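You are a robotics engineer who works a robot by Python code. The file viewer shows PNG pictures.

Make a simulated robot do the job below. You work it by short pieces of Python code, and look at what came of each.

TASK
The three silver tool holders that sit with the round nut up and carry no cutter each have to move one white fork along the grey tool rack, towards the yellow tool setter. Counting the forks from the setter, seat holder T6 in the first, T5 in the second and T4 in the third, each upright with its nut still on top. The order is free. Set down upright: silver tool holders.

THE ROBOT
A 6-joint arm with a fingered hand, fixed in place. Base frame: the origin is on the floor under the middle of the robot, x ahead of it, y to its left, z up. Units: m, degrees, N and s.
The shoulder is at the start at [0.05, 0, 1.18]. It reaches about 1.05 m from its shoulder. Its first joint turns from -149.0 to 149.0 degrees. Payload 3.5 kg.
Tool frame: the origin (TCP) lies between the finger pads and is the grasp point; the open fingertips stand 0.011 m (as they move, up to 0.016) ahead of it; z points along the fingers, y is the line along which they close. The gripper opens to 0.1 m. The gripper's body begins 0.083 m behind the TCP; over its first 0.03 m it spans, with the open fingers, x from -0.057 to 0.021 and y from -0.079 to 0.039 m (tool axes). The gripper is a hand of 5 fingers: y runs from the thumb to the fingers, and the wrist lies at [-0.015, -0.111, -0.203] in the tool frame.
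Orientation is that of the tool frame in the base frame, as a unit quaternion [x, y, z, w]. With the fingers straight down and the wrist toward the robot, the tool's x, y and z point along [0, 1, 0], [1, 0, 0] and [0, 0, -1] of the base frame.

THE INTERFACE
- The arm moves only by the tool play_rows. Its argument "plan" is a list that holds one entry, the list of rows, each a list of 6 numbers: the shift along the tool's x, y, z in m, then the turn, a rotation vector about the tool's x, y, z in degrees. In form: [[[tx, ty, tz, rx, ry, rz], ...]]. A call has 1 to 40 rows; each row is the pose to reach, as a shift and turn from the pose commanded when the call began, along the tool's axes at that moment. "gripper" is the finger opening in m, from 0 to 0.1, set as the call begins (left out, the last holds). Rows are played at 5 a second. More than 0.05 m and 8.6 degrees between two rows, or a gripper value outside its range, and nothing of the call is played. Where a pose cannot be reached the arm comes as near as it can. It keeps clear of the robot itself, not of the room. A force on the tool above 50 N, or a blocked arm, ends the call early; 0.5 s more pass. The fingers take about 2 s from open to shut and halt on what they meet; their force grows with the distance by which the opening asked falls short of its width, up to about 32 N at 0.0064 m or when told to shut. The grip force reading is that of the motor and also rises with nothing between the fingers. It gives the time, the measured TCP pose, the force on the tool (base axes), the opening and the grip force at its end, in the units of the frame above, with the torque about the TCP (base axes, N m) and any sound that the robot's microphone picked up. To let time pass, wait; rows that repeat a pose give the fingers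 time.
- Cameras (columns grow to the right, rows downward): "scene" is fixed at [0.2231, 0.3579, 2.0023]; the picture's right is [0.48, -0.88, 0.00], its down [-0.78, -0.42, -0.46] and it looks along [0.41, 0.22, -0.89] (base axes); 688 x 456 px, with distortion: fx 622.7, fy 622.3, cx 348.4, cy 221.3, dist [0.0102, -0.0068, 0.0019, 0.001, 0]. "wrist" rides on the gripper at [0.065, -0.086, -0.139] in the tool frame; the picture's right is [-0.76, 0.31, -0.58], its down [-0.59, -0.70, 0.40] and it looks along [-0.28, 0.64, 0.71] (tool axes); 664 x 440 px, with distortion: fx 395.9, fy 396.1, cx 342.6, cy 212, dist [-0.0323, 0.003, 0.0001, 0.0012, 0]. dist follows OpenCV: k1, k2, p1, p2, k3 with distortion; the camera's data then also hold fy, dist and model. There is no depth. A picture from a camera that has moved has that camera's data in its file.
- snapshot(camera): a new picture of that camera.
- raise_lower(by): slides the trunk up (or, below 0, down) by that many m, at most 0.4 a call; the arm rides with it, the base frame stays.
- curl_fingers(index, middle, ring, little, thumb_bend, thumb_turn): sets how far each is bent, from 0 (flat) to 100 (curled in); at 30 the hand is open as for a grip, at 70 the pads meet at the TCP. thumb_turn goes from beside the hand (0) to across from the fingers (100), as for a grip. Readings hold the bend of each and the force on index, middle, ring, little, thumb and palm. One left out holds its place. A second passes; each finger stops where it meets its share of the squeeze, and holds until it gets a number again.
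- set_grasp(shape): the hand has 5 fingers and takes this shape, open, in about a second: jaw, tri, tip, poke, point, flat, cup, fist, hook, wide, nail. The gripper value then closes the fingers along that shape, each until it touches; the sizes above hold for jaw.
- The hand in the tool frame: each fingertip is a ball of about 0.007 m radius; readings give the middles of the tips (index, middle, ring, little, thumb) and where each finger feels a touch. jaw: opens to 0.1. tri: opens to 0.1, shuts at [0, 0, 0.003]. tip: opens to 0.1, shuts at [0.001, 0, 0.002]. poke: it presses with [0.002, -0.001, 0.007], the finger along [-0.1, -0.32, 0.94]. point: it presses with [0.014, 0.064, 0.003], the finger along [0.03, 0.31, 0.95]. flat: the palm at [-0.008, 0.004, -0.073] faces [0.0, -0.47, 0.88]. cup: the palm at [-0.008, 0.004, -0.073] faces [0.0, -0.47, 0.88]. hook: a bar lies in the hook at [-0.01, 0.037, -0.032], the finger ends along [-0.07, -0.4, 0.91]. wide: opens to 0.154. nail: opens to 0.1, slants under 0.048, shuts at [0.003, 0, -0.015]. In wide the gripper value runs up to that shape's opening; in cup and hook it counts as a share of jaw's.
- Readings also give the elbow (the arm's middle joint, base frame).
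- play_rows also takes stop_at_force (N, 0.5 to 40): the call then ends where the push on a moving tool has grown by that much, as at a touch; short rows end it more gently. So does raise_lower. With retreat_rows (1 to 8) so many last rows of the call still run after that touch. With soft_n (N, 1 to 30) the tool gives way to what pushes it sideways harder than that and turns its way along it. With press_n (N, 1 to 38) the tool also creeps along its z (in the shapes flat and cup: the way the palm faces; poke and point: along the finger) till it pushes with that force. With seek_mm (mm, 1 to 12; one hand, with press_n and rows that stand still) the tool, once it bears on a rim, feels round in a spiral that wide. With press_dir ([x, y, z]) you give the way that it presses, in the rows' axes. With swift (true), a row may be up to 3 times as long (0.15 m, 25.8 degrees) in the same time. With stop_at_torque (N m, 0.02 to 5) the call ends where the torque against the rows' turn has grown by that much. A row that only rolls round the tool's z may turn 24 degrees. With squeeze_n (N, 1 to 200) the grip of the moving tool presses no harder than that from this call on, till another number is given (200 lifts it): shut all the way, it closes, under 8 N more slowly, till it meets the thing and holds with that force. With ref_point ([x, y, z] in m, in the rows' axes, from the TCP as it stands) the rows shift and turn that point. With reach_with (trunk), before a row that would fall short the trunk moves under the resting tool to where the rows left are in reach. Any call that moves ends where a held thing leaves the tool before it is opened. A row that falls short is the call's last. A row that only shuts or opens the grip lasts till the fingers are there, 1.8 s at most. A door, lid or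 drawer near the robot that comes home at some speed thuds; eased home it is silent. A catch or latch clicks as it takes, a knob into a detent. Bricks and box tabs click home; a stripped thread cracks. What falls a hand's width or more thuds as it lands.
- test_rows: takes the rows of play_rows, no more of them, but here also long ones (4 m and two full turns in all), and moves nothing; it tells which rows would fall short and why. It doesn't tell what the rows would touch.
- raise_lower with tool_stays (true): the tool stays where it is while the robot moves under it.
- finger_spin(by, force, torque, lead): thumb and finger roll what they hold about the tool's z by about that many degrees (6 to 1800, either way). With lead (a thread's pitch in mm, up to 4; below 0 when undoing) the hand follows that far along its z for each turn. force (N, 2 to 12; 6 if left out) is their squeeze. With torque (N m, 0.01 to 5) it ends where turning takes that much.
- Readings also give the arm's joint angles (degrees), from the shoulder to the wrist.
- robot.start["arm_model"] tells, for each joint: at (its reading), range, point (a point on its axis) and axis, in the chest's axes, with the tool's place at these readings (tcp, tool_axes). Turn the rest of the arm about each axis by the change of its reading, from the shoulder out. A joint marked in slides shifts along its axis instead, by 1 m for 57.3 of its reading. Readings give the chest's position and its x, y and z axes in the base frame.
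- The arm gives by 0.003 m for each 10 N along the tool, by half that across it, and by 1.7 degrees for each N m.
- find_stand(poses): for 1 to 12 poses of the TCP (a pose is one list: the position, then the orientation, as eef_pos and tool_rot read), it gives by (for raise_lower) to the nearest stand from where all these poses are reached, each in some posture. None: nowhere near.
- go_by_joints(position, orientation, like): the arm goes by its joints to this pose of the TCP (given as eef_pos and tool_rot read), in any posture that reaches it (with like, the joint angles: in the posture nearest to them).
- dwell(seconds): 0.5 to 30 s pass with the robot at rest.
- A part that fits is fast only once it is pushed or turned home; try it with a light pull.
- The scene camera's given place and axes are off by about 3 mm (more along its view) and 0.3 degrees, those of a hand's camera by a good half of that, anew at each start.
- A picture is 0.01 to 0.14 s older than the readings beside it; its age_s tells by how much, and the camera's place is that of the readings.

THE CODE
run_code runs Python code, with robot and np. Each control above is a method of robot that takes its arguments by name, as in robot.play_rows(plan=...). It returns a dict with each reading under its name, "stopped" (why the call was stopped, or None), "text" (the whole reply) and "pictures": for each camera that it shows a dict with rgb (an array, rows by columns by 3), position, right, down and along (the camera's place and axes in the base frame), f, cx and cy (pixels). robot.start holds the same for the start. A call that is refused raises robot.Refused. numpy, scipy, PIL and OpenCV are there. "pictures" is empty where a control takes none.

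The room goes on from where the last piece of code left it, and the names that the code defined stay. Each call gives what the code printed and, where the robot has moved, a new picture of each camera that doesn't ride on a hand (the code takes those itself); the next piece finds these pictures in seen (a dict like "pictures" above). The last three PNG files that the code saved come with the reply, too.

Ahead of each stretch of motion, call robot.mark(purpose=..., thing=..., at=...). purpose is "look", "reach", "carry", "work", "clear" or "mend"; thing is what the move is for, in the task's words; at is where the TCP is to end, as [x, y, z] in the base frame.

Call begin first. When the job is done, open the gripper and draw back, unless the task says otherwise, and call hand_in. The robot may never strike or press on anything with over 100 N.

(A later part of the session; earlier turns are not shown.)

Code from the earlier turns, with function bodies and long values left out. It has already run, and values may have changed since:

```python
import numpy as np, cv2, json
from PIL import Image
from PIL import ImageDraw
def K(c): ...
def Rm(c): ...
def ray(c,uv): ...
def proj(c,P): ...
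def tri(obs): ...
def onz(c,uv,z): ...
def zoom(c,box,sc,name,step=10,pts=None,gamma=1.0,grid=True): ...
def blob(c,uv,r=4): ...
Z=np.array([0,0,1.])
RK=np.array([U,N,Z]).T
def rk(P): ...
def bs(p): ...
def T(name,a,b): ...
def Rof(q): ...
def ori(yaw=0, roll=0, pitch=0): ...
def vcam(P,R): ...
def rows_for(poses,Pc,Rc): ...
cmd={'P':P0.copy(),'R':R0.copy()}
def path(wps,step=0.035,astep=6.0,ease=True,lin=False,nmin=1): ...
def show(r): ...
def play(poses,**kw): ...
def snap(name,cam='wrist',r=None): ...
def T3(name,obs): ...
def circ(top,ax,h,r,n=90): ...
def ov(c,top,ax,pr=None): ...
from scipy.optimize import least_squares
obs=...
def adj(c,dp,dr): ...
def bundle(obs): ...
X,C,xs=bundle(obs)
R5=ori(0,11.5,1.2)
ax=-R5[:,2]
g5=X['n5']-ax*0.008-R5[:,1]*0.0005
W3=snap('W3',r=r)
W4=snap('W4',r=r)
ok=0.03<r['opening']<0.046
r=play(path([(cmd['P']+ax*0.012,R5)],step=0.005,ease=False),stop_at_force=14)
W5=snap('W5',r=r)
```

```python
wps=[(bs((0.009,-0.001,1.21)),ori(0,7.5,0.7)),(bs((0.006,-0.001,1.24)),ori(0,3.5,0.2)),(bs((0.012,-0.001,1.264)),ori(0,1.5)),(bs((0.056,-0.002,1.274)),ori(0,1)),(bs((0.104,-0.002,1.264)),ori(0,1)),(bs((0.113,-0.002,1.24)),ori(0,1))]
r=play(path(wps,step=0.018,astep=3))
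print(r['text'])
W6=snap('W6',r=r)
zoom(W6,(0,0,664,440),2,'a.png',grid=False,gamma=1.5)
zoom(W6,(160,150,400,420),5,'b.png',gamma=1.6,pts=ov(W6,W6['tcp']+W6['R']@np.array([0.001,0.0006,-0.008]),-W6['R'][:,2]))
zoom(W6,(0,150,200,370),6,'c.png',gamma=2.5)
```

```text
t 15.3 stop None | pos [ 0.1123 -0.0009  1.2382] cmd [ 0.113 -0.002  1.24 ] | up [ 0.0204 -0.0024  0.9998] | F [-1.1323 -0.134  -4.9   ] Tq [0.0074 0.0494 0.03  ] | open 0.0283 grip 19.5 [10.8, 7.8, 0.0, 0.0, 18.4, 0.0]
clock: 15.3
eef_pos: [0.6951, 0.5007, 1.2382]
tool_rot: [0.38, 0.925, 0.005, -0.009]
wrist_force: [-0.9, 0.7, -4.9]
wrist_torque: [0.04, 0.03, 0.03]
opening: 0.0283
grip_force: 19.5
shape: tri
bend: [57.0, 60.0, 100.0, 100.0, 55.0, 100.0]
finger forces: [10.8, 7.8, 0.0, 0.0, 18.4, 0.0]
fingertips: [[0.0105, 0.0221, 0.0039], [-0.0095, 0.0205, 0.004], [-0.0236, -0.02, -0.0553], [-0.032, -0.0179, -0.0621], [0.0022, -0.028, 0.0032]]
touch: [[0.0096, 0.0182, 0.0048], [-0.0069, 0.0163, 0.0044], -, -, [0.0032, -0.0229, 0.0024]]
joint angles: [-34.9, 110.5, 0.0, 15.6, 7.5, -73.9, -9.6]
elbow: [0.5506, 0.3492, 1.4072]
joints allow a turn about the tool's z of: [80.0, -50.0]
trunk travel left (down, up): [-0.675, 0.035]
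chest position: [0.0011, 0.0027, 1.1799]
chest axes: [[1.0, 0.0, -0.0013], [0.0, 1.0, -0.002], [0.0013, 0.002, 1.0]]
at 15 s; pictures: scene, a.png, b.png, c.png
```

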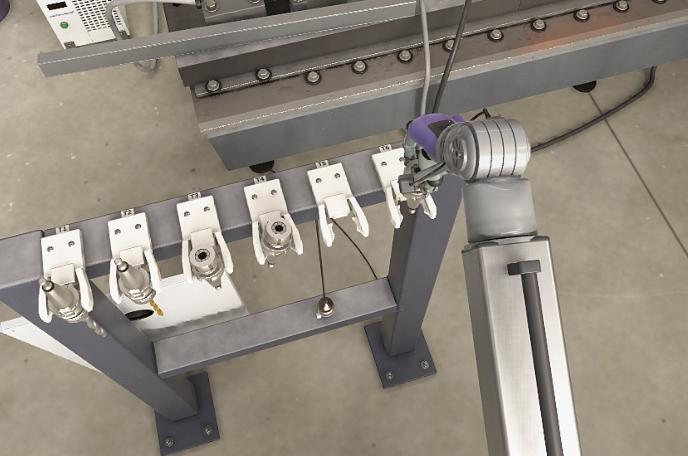

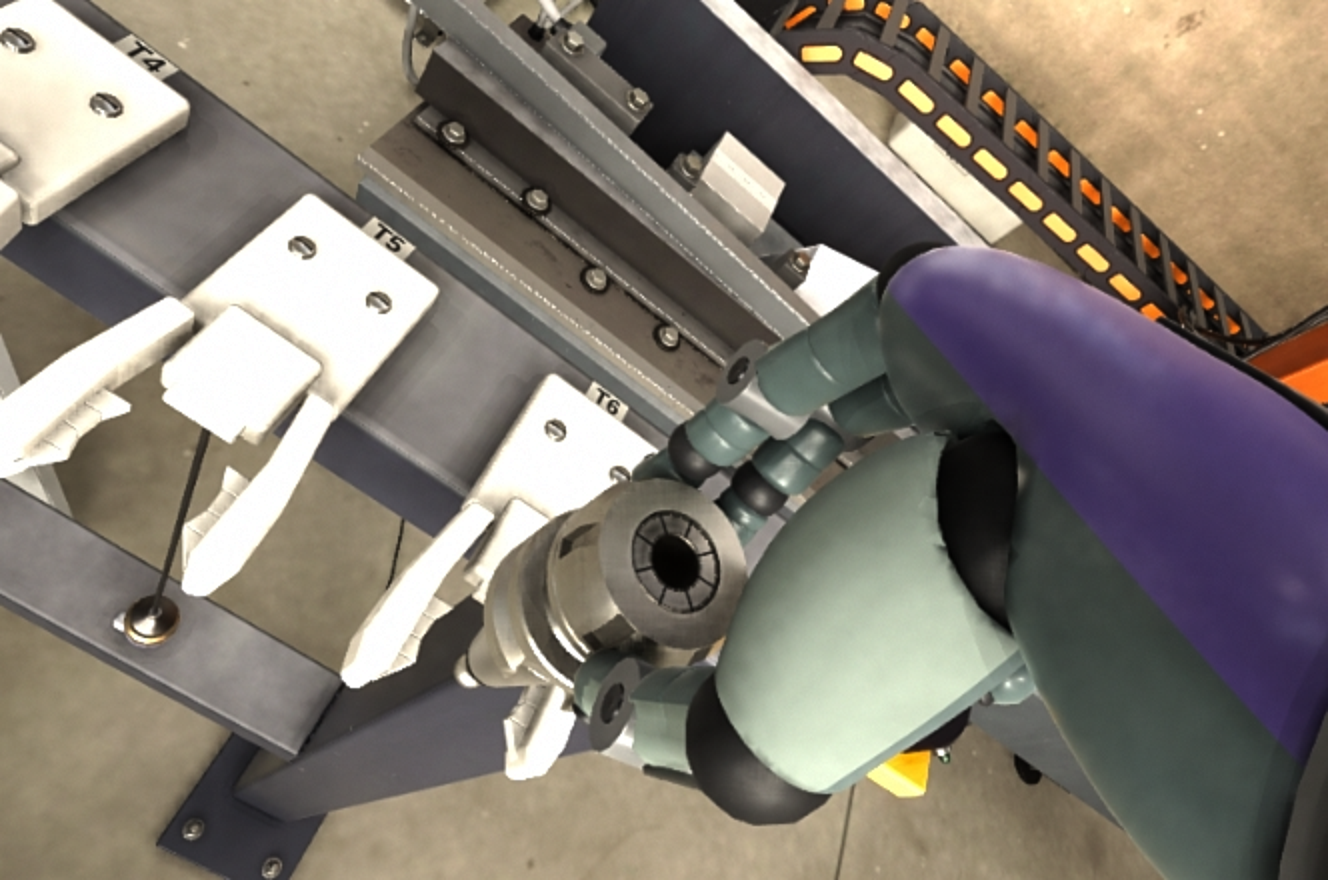

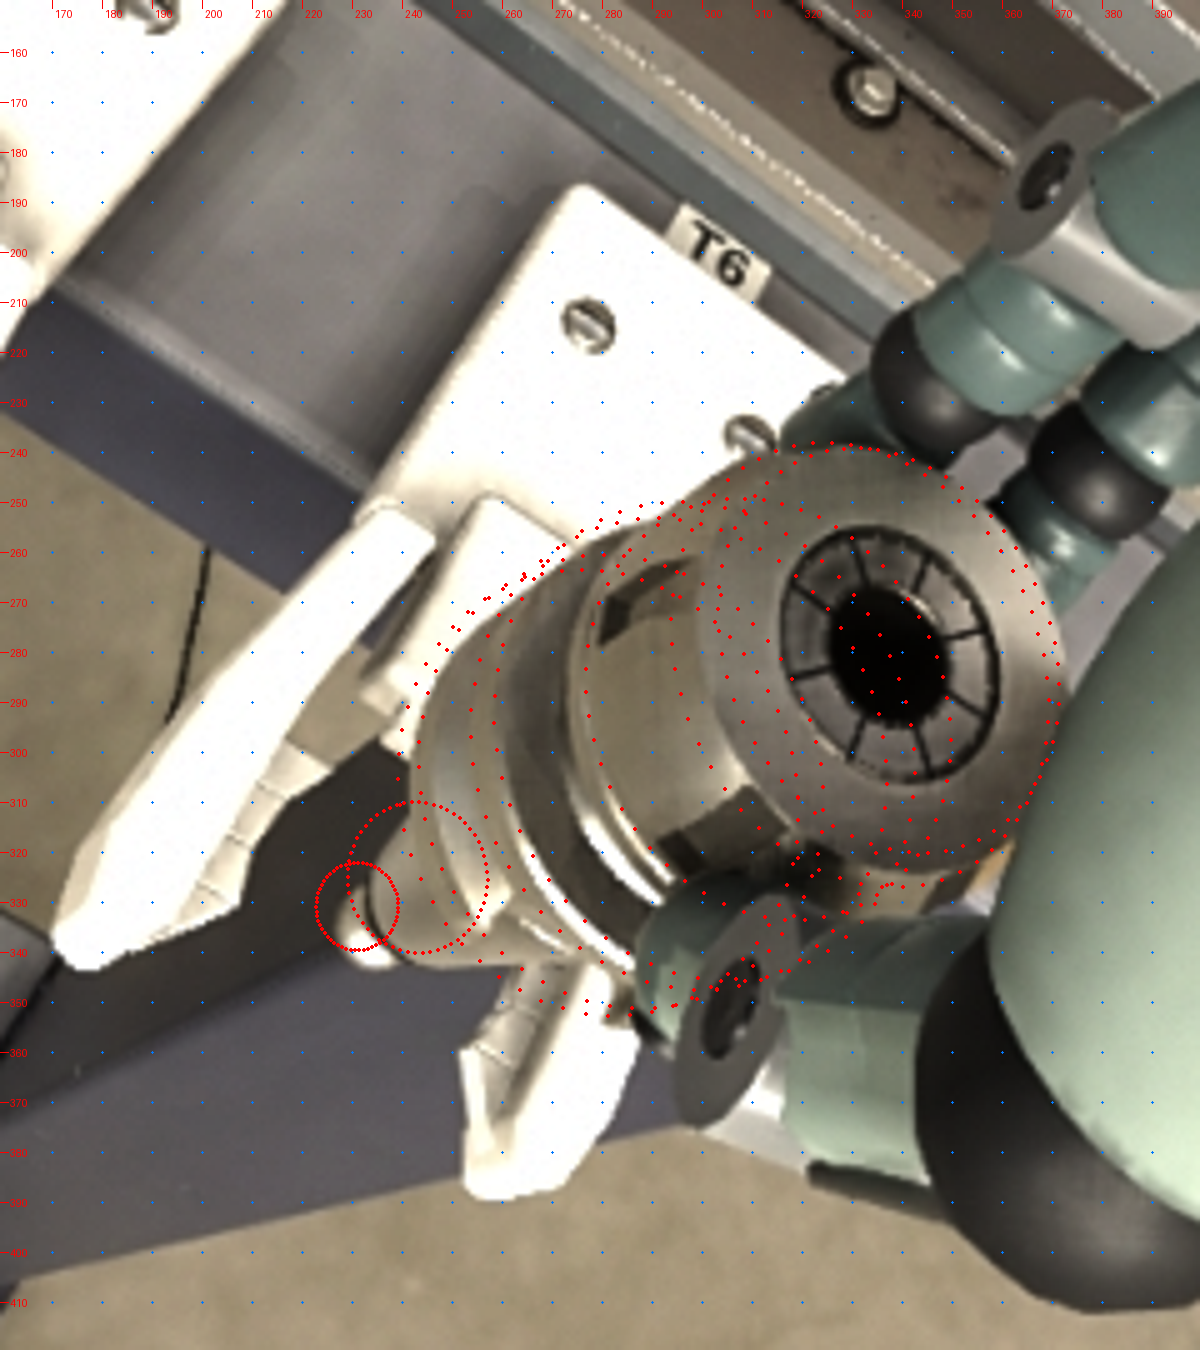

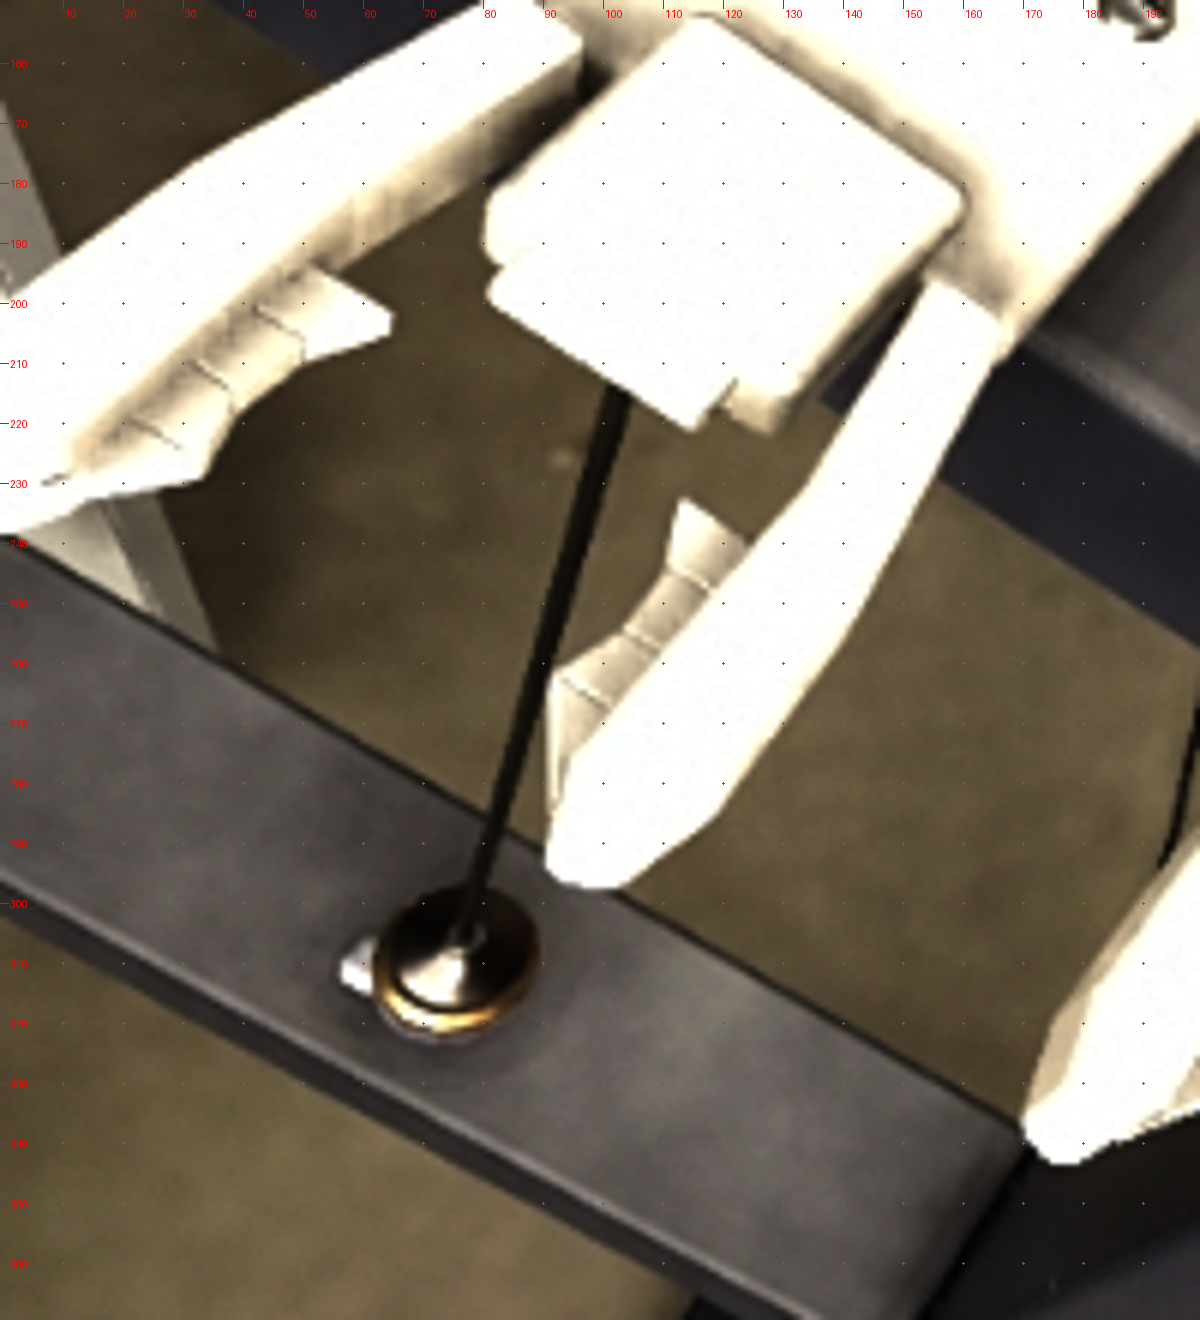

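```python
obs['W6']={'4a':(8.5,20.3),'4b':(52.8,52),'5a':(150.6,123.2),'5b':(188.8,151),'6a':(277.3,214.7),'6b':(309.4,237.5)}
X,C,xs=bundle(obs)
F={k:rk((X[k+'a']+X[k+'b'])/2)-np.array([0,0.096,0]) for k in '23456'};print(F)
c6=C['W6']
def sh(c,d):
    c2=dict(c);c2['position']=c['position']-RK@d;return c2
cA=sh(c6,F['5']*[1,1,0]);cB=sh(c6,F['6']*[1,1,0])
for nm,a,b in[('L ledge front tip',(33,229.3),(207.6,331.3)),('L ledge back tip',(65,202),(226.2,304)),('L ledge mid1',(50,209.5),(217,310)),('L ledge mid2',(38.5,218.5),(210,320)),('R ledge front tip',(91,262),(251.8,359.5)),('block back L',(116,152),(257.5,248.7)),('L arm root inner',(96.5,156),(246.8,257.5)),('key L',(80.5,199),(236,298.5))]:
    P,e=tri([(cA,a),(cB,b)]);print(nm,rk(P),e)
def rect(c,cen,z,half=0.045,n=900,gamma=2.5):
    g=np.linspace(-half,half,n);uu,nn=np.meshgrid(g,-g)
    P=bs(np.c_[uu.ravel()+cen[0],nn.ravel()+cen[1],np.full(n*n,z)])
    q=proj(c,P).reshape(n,n,2).astype(np.float32)
    a=cv2.remap(c['rgb'],q[...,0],q[...,1],cv2.INTER_CUBIC);a=(255*(a/255.)**gamma).astype(np.uint8)
    im=Image.fromarray(a);d=ImageDraw.Draw(im);k=n/(2*half)
    for t in np.arange(-0.04,0.041,0.01):
        for t2 in np.arange(-0.04,0.041,0.01):
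            x,y=n/2+t*k,n/2-t2*k;d.ellipse([x-2,y-2,x+2,y+2],fill=(0,120,255))
    for rr in(0.016,0.023): d.ellipse([n/2-rr*k,n/2-rr*k,n/2+rr*k,n/2+rr*k],outline=(255,0,0))
    return np.array(im)
Image.fromarray(np.hstack([rect(c6,F['5'],1.127,n=700),rect(c6,F['5'],1.135,n=700)])).save('a.png')
Image.fromarray(np.hstack([rect(c6,F['6'],1.127,n=700),rect(c6,F['6'],1.135,n=700)])).save('b.png')
Image.fromarray(np.hstack([rect(C['S0'],F['6'],1.127,n=700),rect(C['S0'],F['6'],1.135,n=700)])).save('c.png')
```

```text
rms 0.2927494816399487 scene [ 0.0004 -0.0009  0.002  -0.0014  0.0006 -0.0007] wrist [ 0.0011  0.0001 -0.0008  0.0011 -0.0008  0.0005]
{'2': array([-0.3273,  0.0013,  1.1265]), '3': array([-0.2177,  0.0009,  1.1266]), '4': array([-0.1069,  0.0005,  1.1265]), '5': array([0.0008, 0.    , 1.1265]), '6': array([ 0.1137, -0.0004,  1.1265])}
L ledge front tip [-0.0174 -0.0082  1.1258] [0.0006 0.0006]
L ledge back tip [-0.016   0.0132  1.1272] [0.0002 0.0002]
L ledge mid1 [-0.019   0.0062  1.1257] [0.0007 0.0007]
L ledge mid2 [-0.0196 -0.0015  1.1257] [0.0007 0.0007]
R ledge front tip [ 0.0169 -0.0082  1.1252] [0.0005 0.0005]
block back L [-0.0167  0.059   1.1293] [0. 0.]
L arm root inner [-0.0211  0.0454  1.135 ] [0.0001 0.0001]
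key L [-0.0117  0.0206  1.1253] [0.0002 0.0002]
at 15 s; pictures: a.png, b.png, c.png
```

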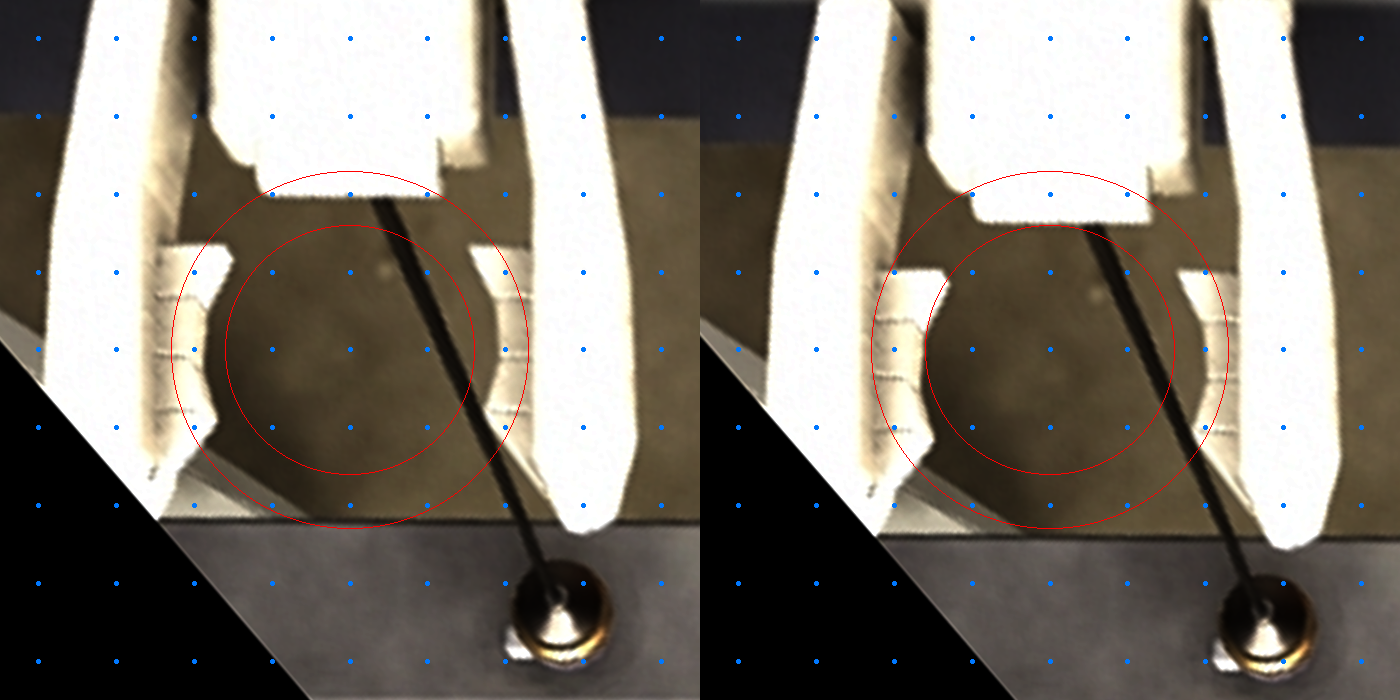

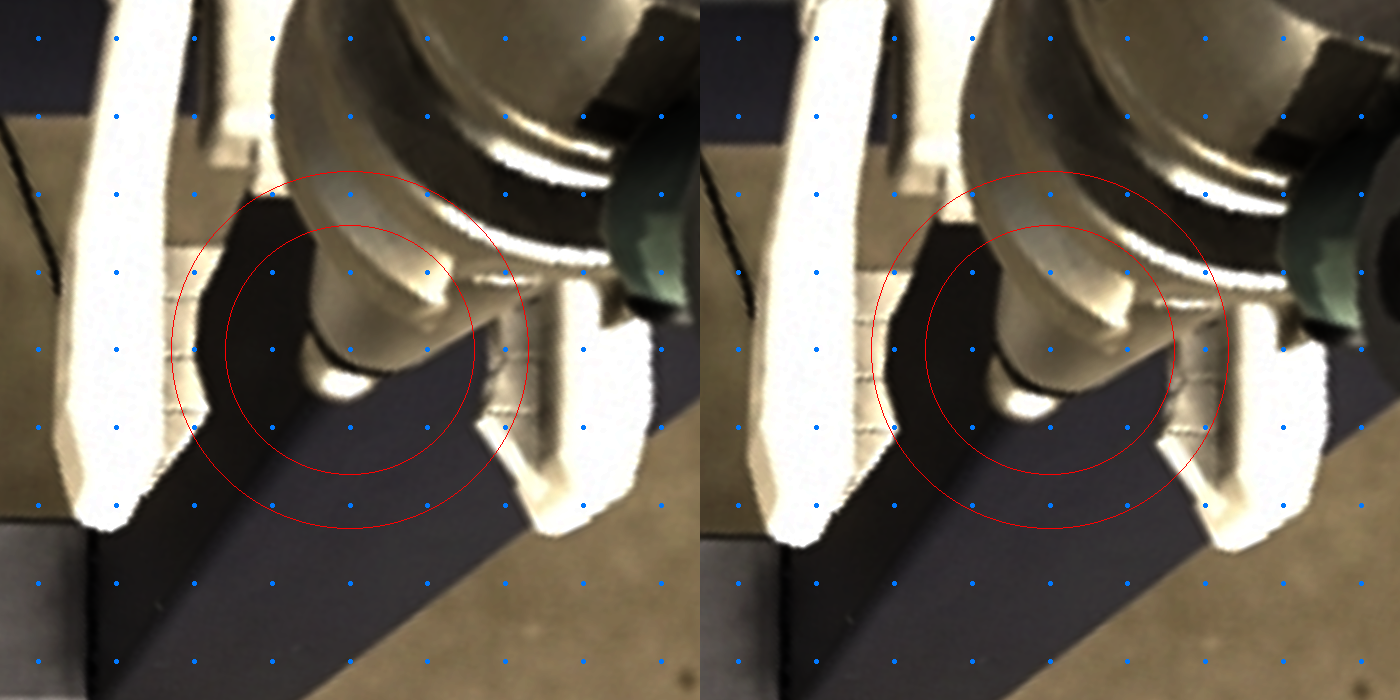

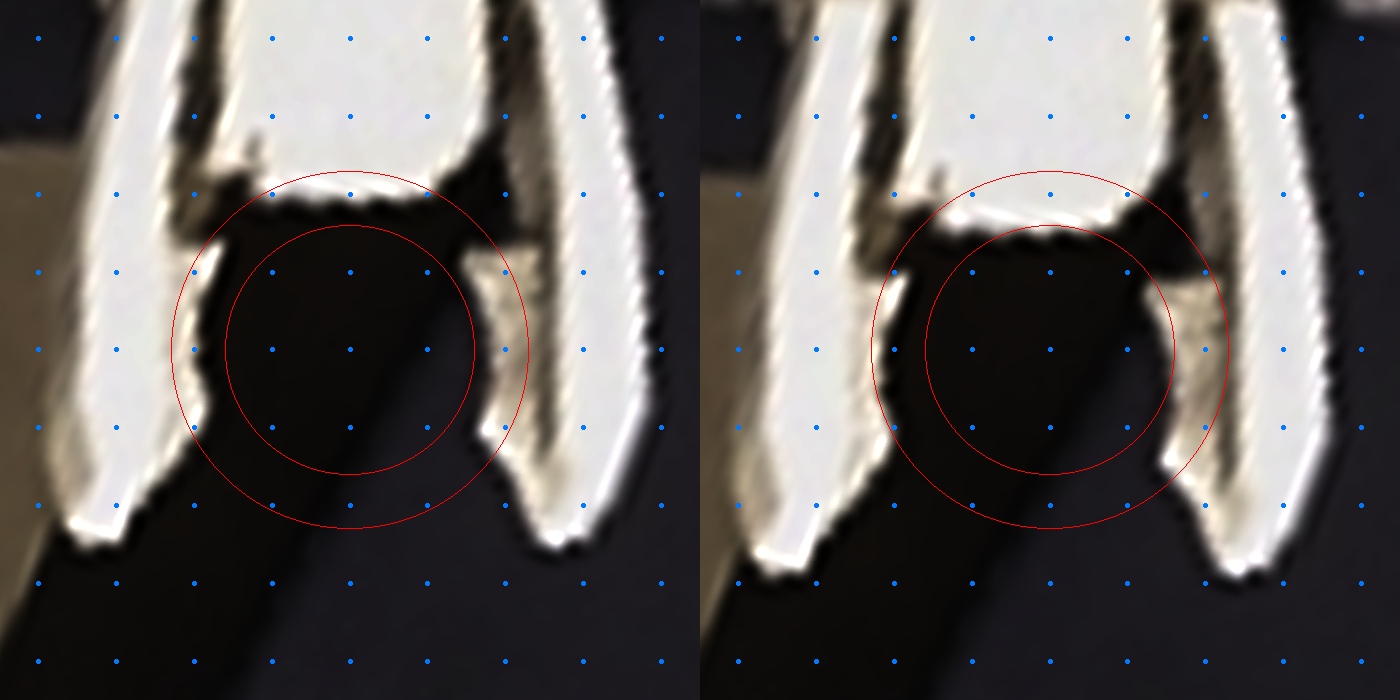

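```python
from scipy.ndimage import map_coordinates, gaussian_filter
from scipy.optimize import minimize
def ring_fit(c,uv0,ax,r=0.0105,d0=None):
    # fit dark ring round the collet: returns 3D centre for radius r
    g=gaussian_filter(c['rgb'].astype(float).mean(2),0.6)
    o,d=ray(c,uv0);best=None
    def sc(P):
        q=proj(c,circ(P,ax,0,r,120));qi=proj(c,circ(P,ax,0,r-0.0009,120));qo=proj(c,circ(P,ax,0,r+0.0009,120))
        m=lambda q:map_coordinates(g,[q[:,1],q[:,0]],order=1)
        return np.mean((m(q)-0.5*(m(qi)+m(qo)))/(m(qo)+20))
    M=Rm(c)
    for dd in np.arange(d0-0.012,d0+0.0121,0.003):
        res=minimize(lambda x:sc(o+d*(dd+x[2]*3e-3)+M[0]*x[0]*1e-3+M[1]*x[1]*1e-3),[0,0,0],method='Nelder-Mead',options={'initial_simplex':np.vstack([np.zeros(3),0.4*np.eye(3)]),'xatol':0.01})
        if best is None or res.fun<best[0]: x=res.x;best=(res.fun,o+d*(dd+x[2]*3e-3)+M[0]*x[0]*1e-3+M[1]*x[1]*1e-3)
    return best
a5=X['n5']-X['s5'];a5/=np.linalg.norm(a5);a4=X['n4']-X['s4'];a4/=np.linalg.norm(a4)
for cn,k,a in[('W2','n5',a5),('W2','n4',a4),('W1','n3',Z),('W1','n4',a4)]:
    c=C[cn];D=np.linalg.norm(X[k]-c['position'])
    f,P=ring_fit(c,obs[cn][k],a,d0=D);print(cn,k,round(f,3),proj(c,P),D,np.linalg.norm(P-c['position']),'r=',0.0105*D/np.linalg.norm(P-c['position']))
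for c,uv in[(W3,(342,280.5)),(W4,(340.7,280.2)),(W5,(338.3,280.5)),(W6,(337.5,280.5))]:
    f,P=ring_fit(c,uv,-c['R'][:,2],d0=0.168);print(round(f,3),proj(c,P),np.linalg.norm(P-c['position']))
zoom(W3,(215,305,275,355),14,'a.png',gamma=1.5,step=5)
zoom(W6,(215,305,275,355),14,'b.png',gamma=1.5,step=5)
```

```text
W2 n5 -0.2 [[280.7461 310.022 ]] 0.2127410138352222 0.2104146928465823 r= 0.010616086809577166
W2 n4 -0.238 [[ 88.2401 205.4837]] 0.22560039542623647 0.22358417738546507 r= 0.010594685991091406
W1 n3 -0.1 [[200.7378  81.3191]] 0.28490121505133487 0.2875710954265942 r= 0.01040251543223203
W1 n4 -0.056 [[346.7635 163.6985]] 0.30635552793988563 0.31467993380892456 r= 0.0102222375746463
-0.264 [[343.0925 280.316 ]] 0.16847986637213735
-0.255 [[341.3785 280.1554]] 0.1681544302114882
-0.24 [[339.0923 280.4061]] 0.16585197651183767
-0.254 [[338.0075 279.9772]] 0.16670450825676997
at 15 s; pictures: a.png, b.png
```

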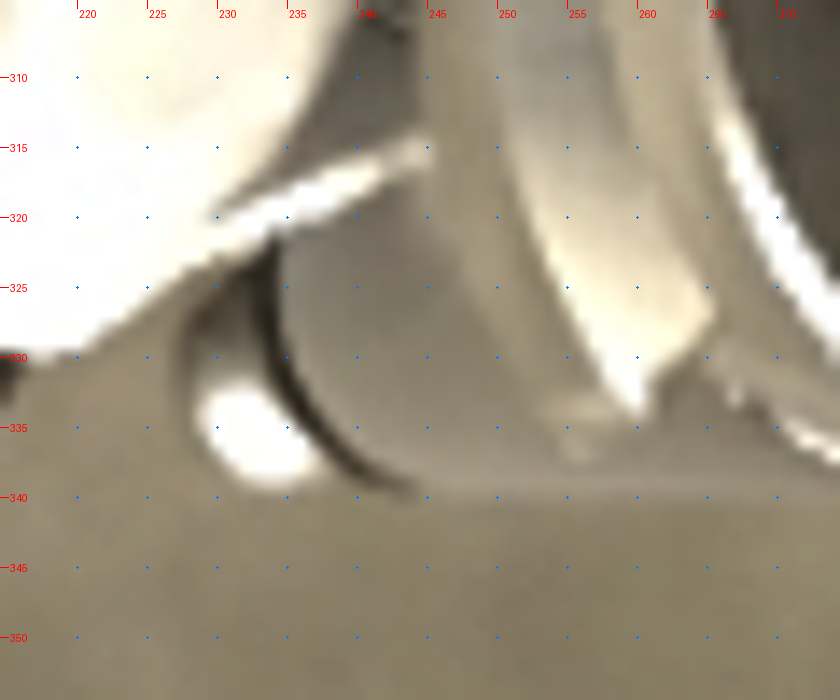

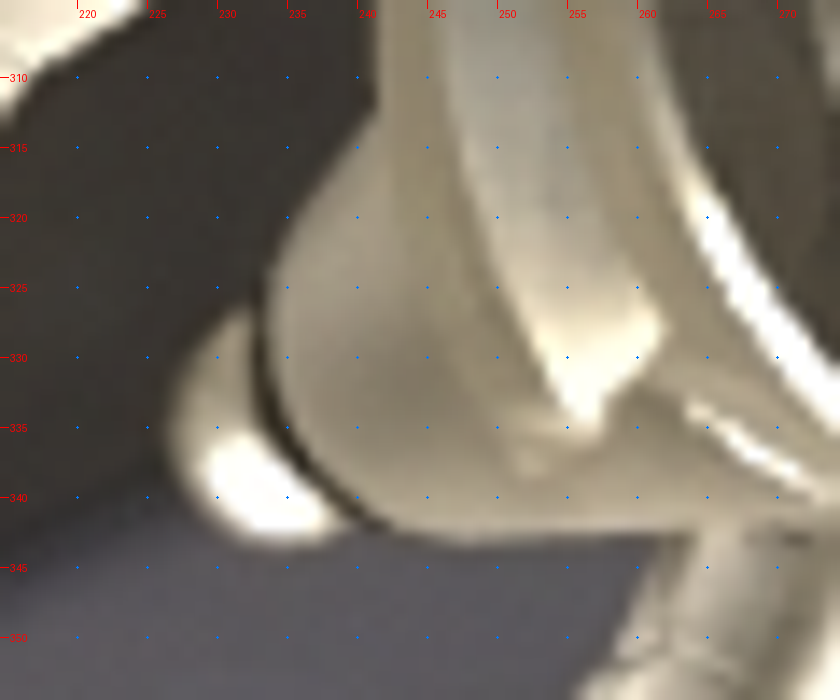

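```python
def held(c,uvn,uvs,d0=0.168,L=0.121,ax0=Z):
    f,P=ring_fit(c,uvn,ax0,r=0.0106,d0=d0)
    o,d=ray(c,uvs);b=(P-o)@d;t=b+np.sqrt(L*L-(np.linalg.norm(P-o)**2-b*b));S=o+d*t
    a=(P-S)/L
    return P,a
obs['W3']={'5a':(322.2,182.3),'n5':(343.1,280.3)}
X,C,xs=bundle(obs)
F={k:rk((X[k+'a']+X[k+'b'])/2)-np.array([0,0.096,0]) for k in '23456'};print(F)
P,a=held(C['W3'],(343,280.3),(234,331.5),ax0=a5);print('W3',rk(P),a@RK,'ref',rk(X['n5']),a5@RK)
P,a=held(C['W6'],(338,280),(234.2,335));print('W6',rk(P),a@RK,'flange',rk(P-0.05*a)-F['6'],'tcp',rk(W6['tcp']),'cmd',rk(cmd['P']))
prof=[(0,0.0183),(-0.020,0.0202),(-0.030,0.0228),(-0.035,0.0228),(-0.046,0.0228),(-0.050,0.0228),(-0.101,0.0088),(-0.121,0.0052)]
zoom(W6,(200,220,400,380),6,'b.png',gamma=1.3,pts=ov(C['W6'],P,a),grid=False)
```

```text
rms 0.28601274024265994 scene [ 0.0003 -0.001   0.002  -0.0014  0.0006 -0.0006] wrist [ 0.001   0.0001 -0.0007  0.001  -0.0009  0.0004]
{'2': array([-0.3273,  0.0014,  1.1264]), '3': array([-0.2176,  0.001 ,  1.1265]), '4': array([-0.1069,  0.0006,  1.1264]), '5': array([0.0009, 0.0001, 1.1264]), '6': array([ 0.1138, -0.0004,  1.1264])}
W3 [ 0.0073 -0.0005  1.1816] [ 0.2023 -0.024   0.979 ] ref [ 0.0072 -0.0006  1.1818] [ 0.2018 -0.0227  0.9792]
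W6 [ 0.1117 -0.0015  1.2475] [-0.0054  0.0028  1.    ] flange [-0.0018 -0.0013  0.0711] tcp [ 0.1123 -0.0009  1.2382] cmd [ 0.113 -0.002  1.24 ]
at 15 s; pictures: b.png
```

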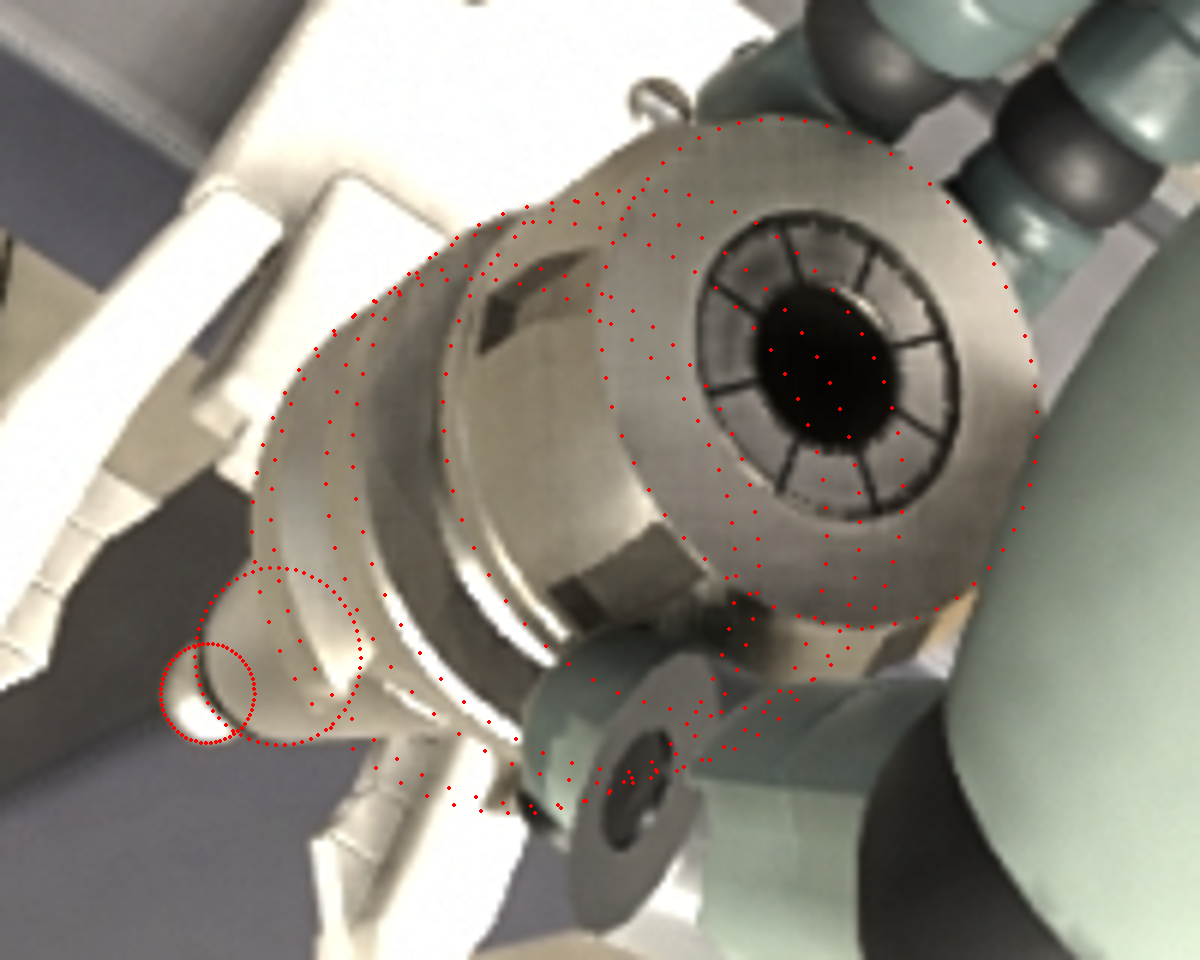

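```python
r=play(path([(cmd['P']+RK@np.array([0.0018,0.0005,-0.059]),ori(0,1.2))],step=0.012))
W7=snap('W7',r=r)
def reg(c,keys):
    # register a wrist picture to the screw holes (small shift of the camera)
    c0=adj(c,xs[6:9],xs[9:12]);ks=list(keys)
    def f(x): return np.r_[((proj(adj(c0,x[:3],x[3:]),[X[k] for k in ks])-np.array([keys[k] for k in ks]))/0.4).ravel(),x[:3]/.001,x[3:]/.0015]
    x=least_squares(f,np.zeros(6),x_scale=1e-3).x;return adj(c0,x[:3],x[3:])
c0=adj(W7,xs[6:9],xs[9:12])
print({k:proj(c0,X[k])[0] for k in('5a','5b','6a','6b')})
zoom(W7,(190,150,400,380),6,'a.png',gamma=1.6,pts=proj(c0,[X[k] for k in('6a','6b')]))
zoom(W7,(20,20,260,300),4,'b.png',gamma=1.6,pts=proj(c0,[X[k] for k in('5a','5b')]))
```

```text
t 17.1 stop None | pos [ 0.1139 -0.0008  1.1813] cmd [ 0.1148 -0.0015  1.181 ] | up [ 0.0212 -0.0043  0.9998] | F [-0.2782  0.709  -5.3   ] Tq [0.0285 0.0281 0.    ] | open 0.0289 grip 20.3 [11.9, 10.5, 0.1, 0.0, 19.2, 0.1]
{'5a': array([170.0261,  67.2763]), '5b': array([214.0629, 101.3174]), '6a': array([314.8716, 178.7578]), '6b': array([350.6578, 206.0373])}
at 17 s; pictures: scene, a.png, b.png
```

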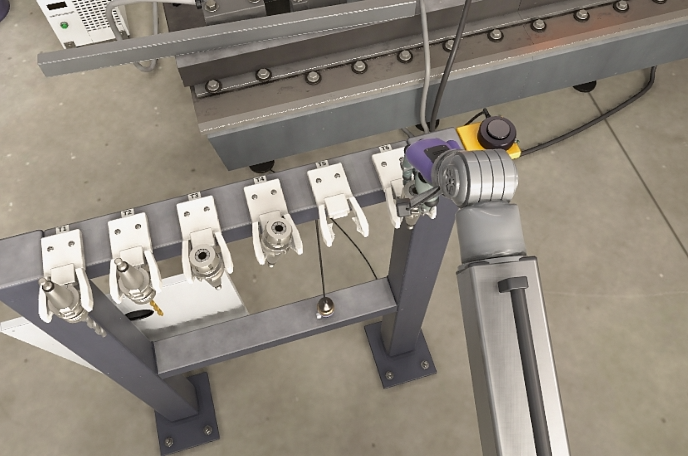

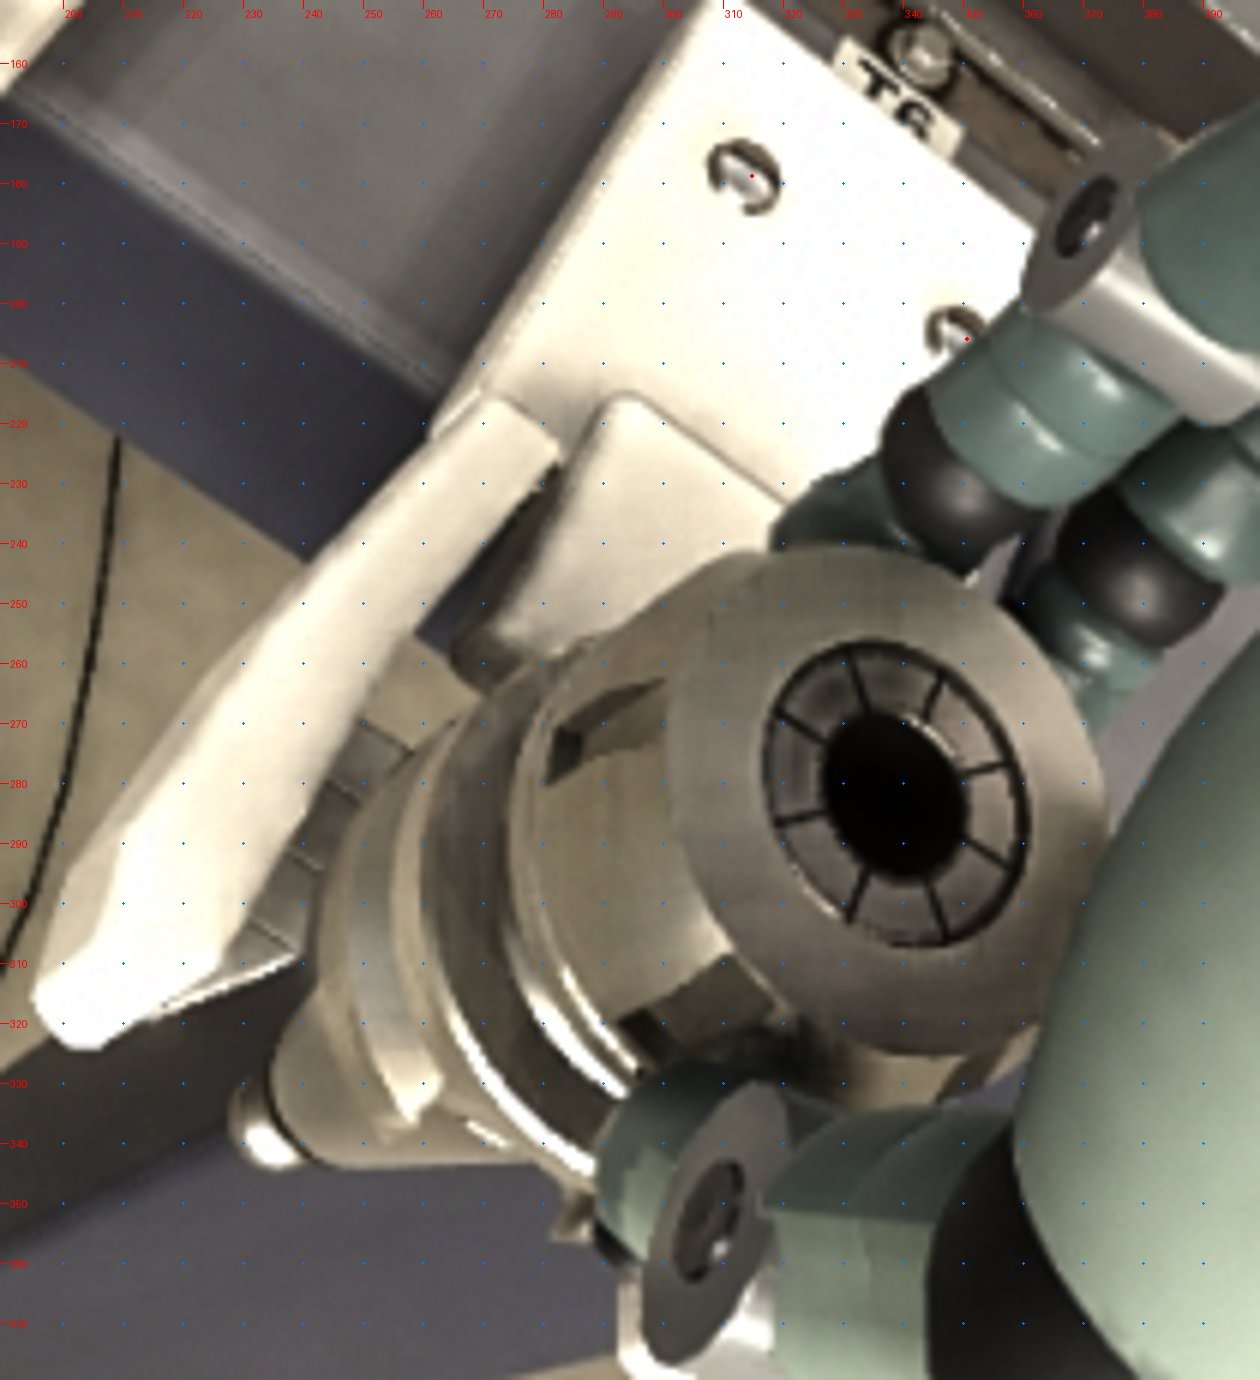

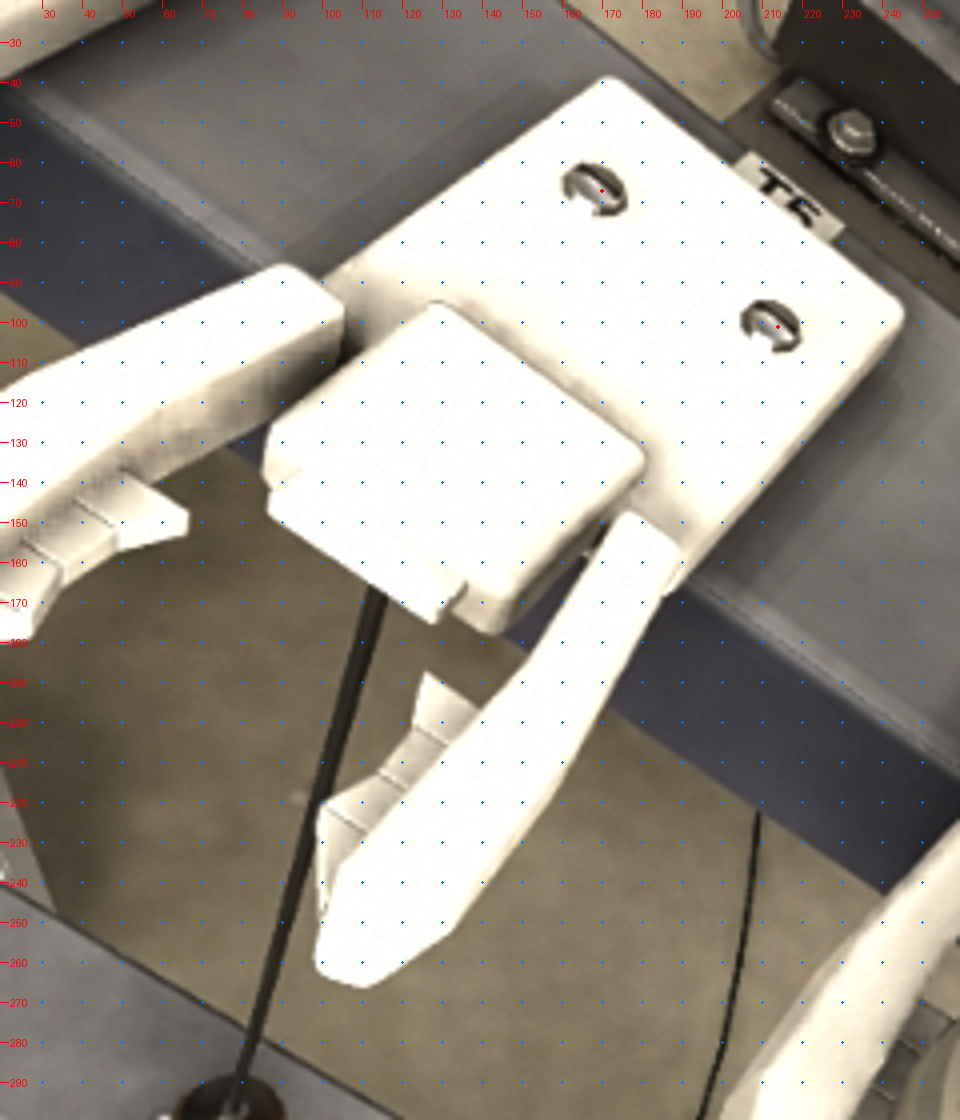

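```python
c7=reg(W7,{'5a':(168.2,66.8),'5b':(212.2,101),'6a':(313.5,179),'6b':(349.3,206.3)})
P,a=held(c7,(339,281.5),(235,335.7));fl=rk(P-0.05*a)-F['6'];print(rk(P),a@RK,'flange',fl)
zf=F['6'][2]+fl[2]
Image.fromarray(np.hstack([rect(c7,F['6'],1.135,n=700,gamma=1.5),rect(c7,F['6'],zf,n=700,gamma=1.5)])).save('a.png')
Image.fromarray(np.hstack([rect(c7,F['5'],1.135,n=700),rect(c7,F['5'],1.128,n=700)])).save('b.png')
```

```text
[ 0.1139 -0.001   1.1889] [-0.0049  0.0035  1.    ] flange [ 0.0004 -0.0008  0.0125]
at 17 s; pictures: a.png, b.png
```

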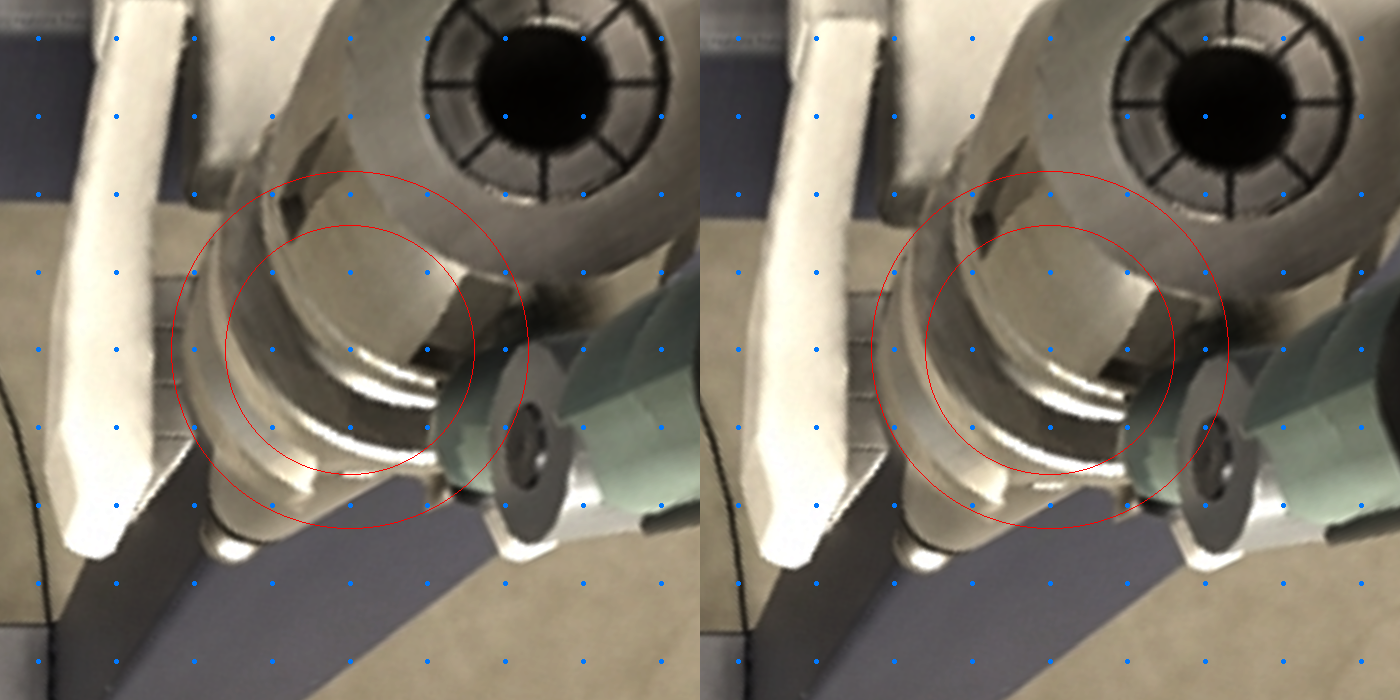

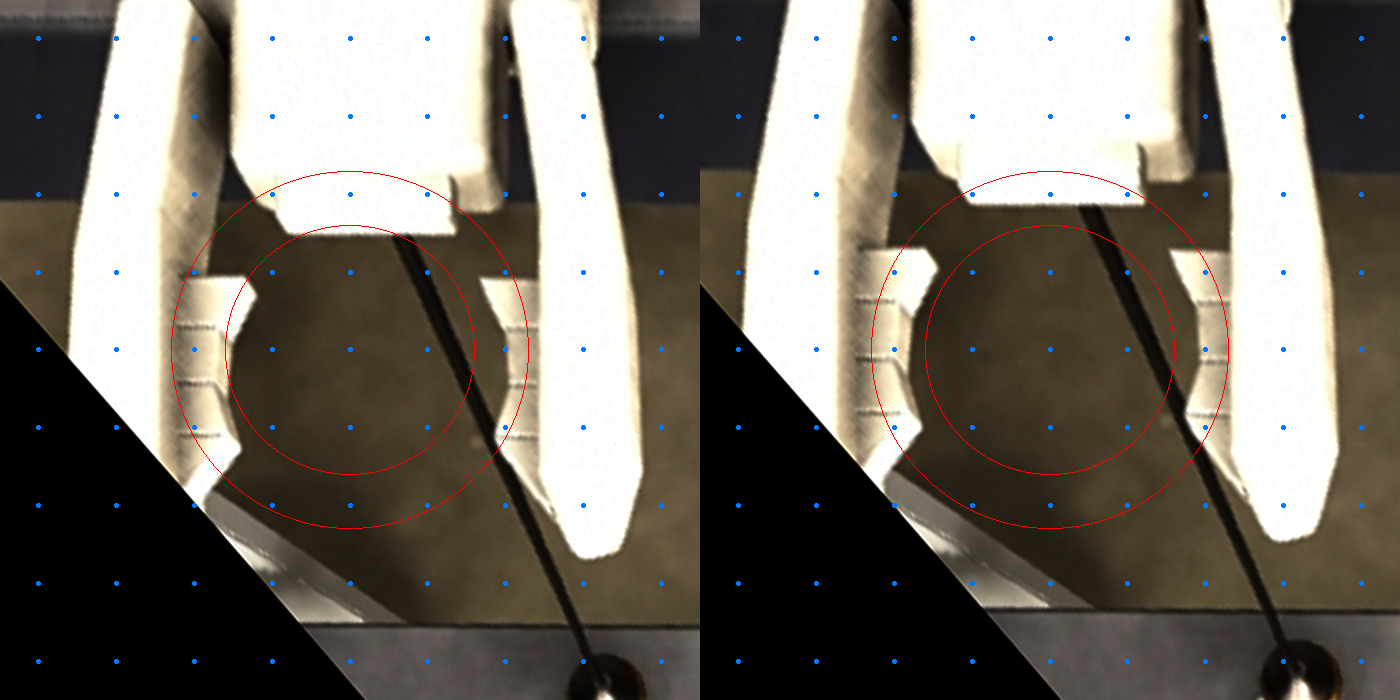

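```python
p0=cmd['P'].copy();Rc=cmd['R'].copy()
r=play([(p0+RK@np.array([-0.0008,0.0002,-d]),Rc) for d in(0.002,0.005,0.008,0.010,0.0115,0.013)],stop_at_force=5)
print(r['text'])
W8=snap('W8',r=r)
c0=adj(W8,xs[6:9],xs[9:12])
print({k:proj(c0,X[k])[0] for k in('5a','5b','6a','6b')})
zoom(W8,(190,150,400,380),6,'a.png',gamma=1.6,pts=proj(c0,[X[k] for k in('6a','6b')]))
zoom(W8,(140,30,260,130),6,'b.png',gamma=1.6,pts=proj(c0,[X[k] for k in('5a','5b')]))
```

```text
t 19.0 stop stopped in row 6: the force on the tool changed by as much as was asked; the commanded pose now lies on the row's line, as far along as the tool got | pos [ 0.1138 -0.0004  1.1695] cmd [ 0.1138 -0.0004  1.1695] | up [ 0.0204 -0.0024  0.9998] | F [ 0.2894  0.9881 -3.7   ] Tq [ 0.    0.   -0.03] | open 0.0288 grip 19.6 [12.1, 10.4, 0.0, 0.1, 19.1, 0.1]
clock: 19.0
eef_pos: [0.6965, 0.5, 1.1695]
tool_rot: [0.381, 0.925, 0.005, -0.009]
wrist_force: [0.9, 0.5, -3.7]
wrist_torque: [0.0, 0.0, -0.03]
opening: 0.0288
grip_force: 19.6
shape: tri
bend: [58.0, 60.0, 100.0, 100.0, 55.0, 100.0]
finger forces: [12.1, 10.4, 0.0, 0.1, 19.1, 0.1]
fingertips: [[0.008, 0.0215, 0.0039], [-0.0095, 0.0205, 0.004], [-0.0236, -0.02, -0.0553], [-0.032, -0.0179, -0.0621], [-0.0005, -0.0272, 0.0031]]
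touch: [[0.0065, 0.0185, 0.0038], [-0.0069, 0.0157, 0.0037], -, -, [0.001, -0.023, 0.003]]
joint angles: [-34.9, 105.4, 0.0, 14.5, 7.7, -69.0, -10.3]
elbow: [0.5497, 0.3501, 1.35]
joints allow a turn about the tool's z of: [90.0, -50.0]
trunk travel left (down, up): [-0.675, 0.035]
chest position: [0.0009, 0.0026, 1.1798]
chest axes: [[1.0, 0.0, -0.0011], [0.0, 1.0, -0.0019], [0.0011, 0.0019, 1.0]]
stopped in row 6: the force on the tool changed by as much as was asked; the commanded pose now lies on the row's line, as far along as the tool got
{'5a': array([172.932 ,  56.1211]), '5b': array([218.2835,  91.7166]), '6a': array([321.8155, 172.5363]), '6b': array([358.452 , 200.9393])}
at 19 s; pictures: scene, a.png, b.png
```

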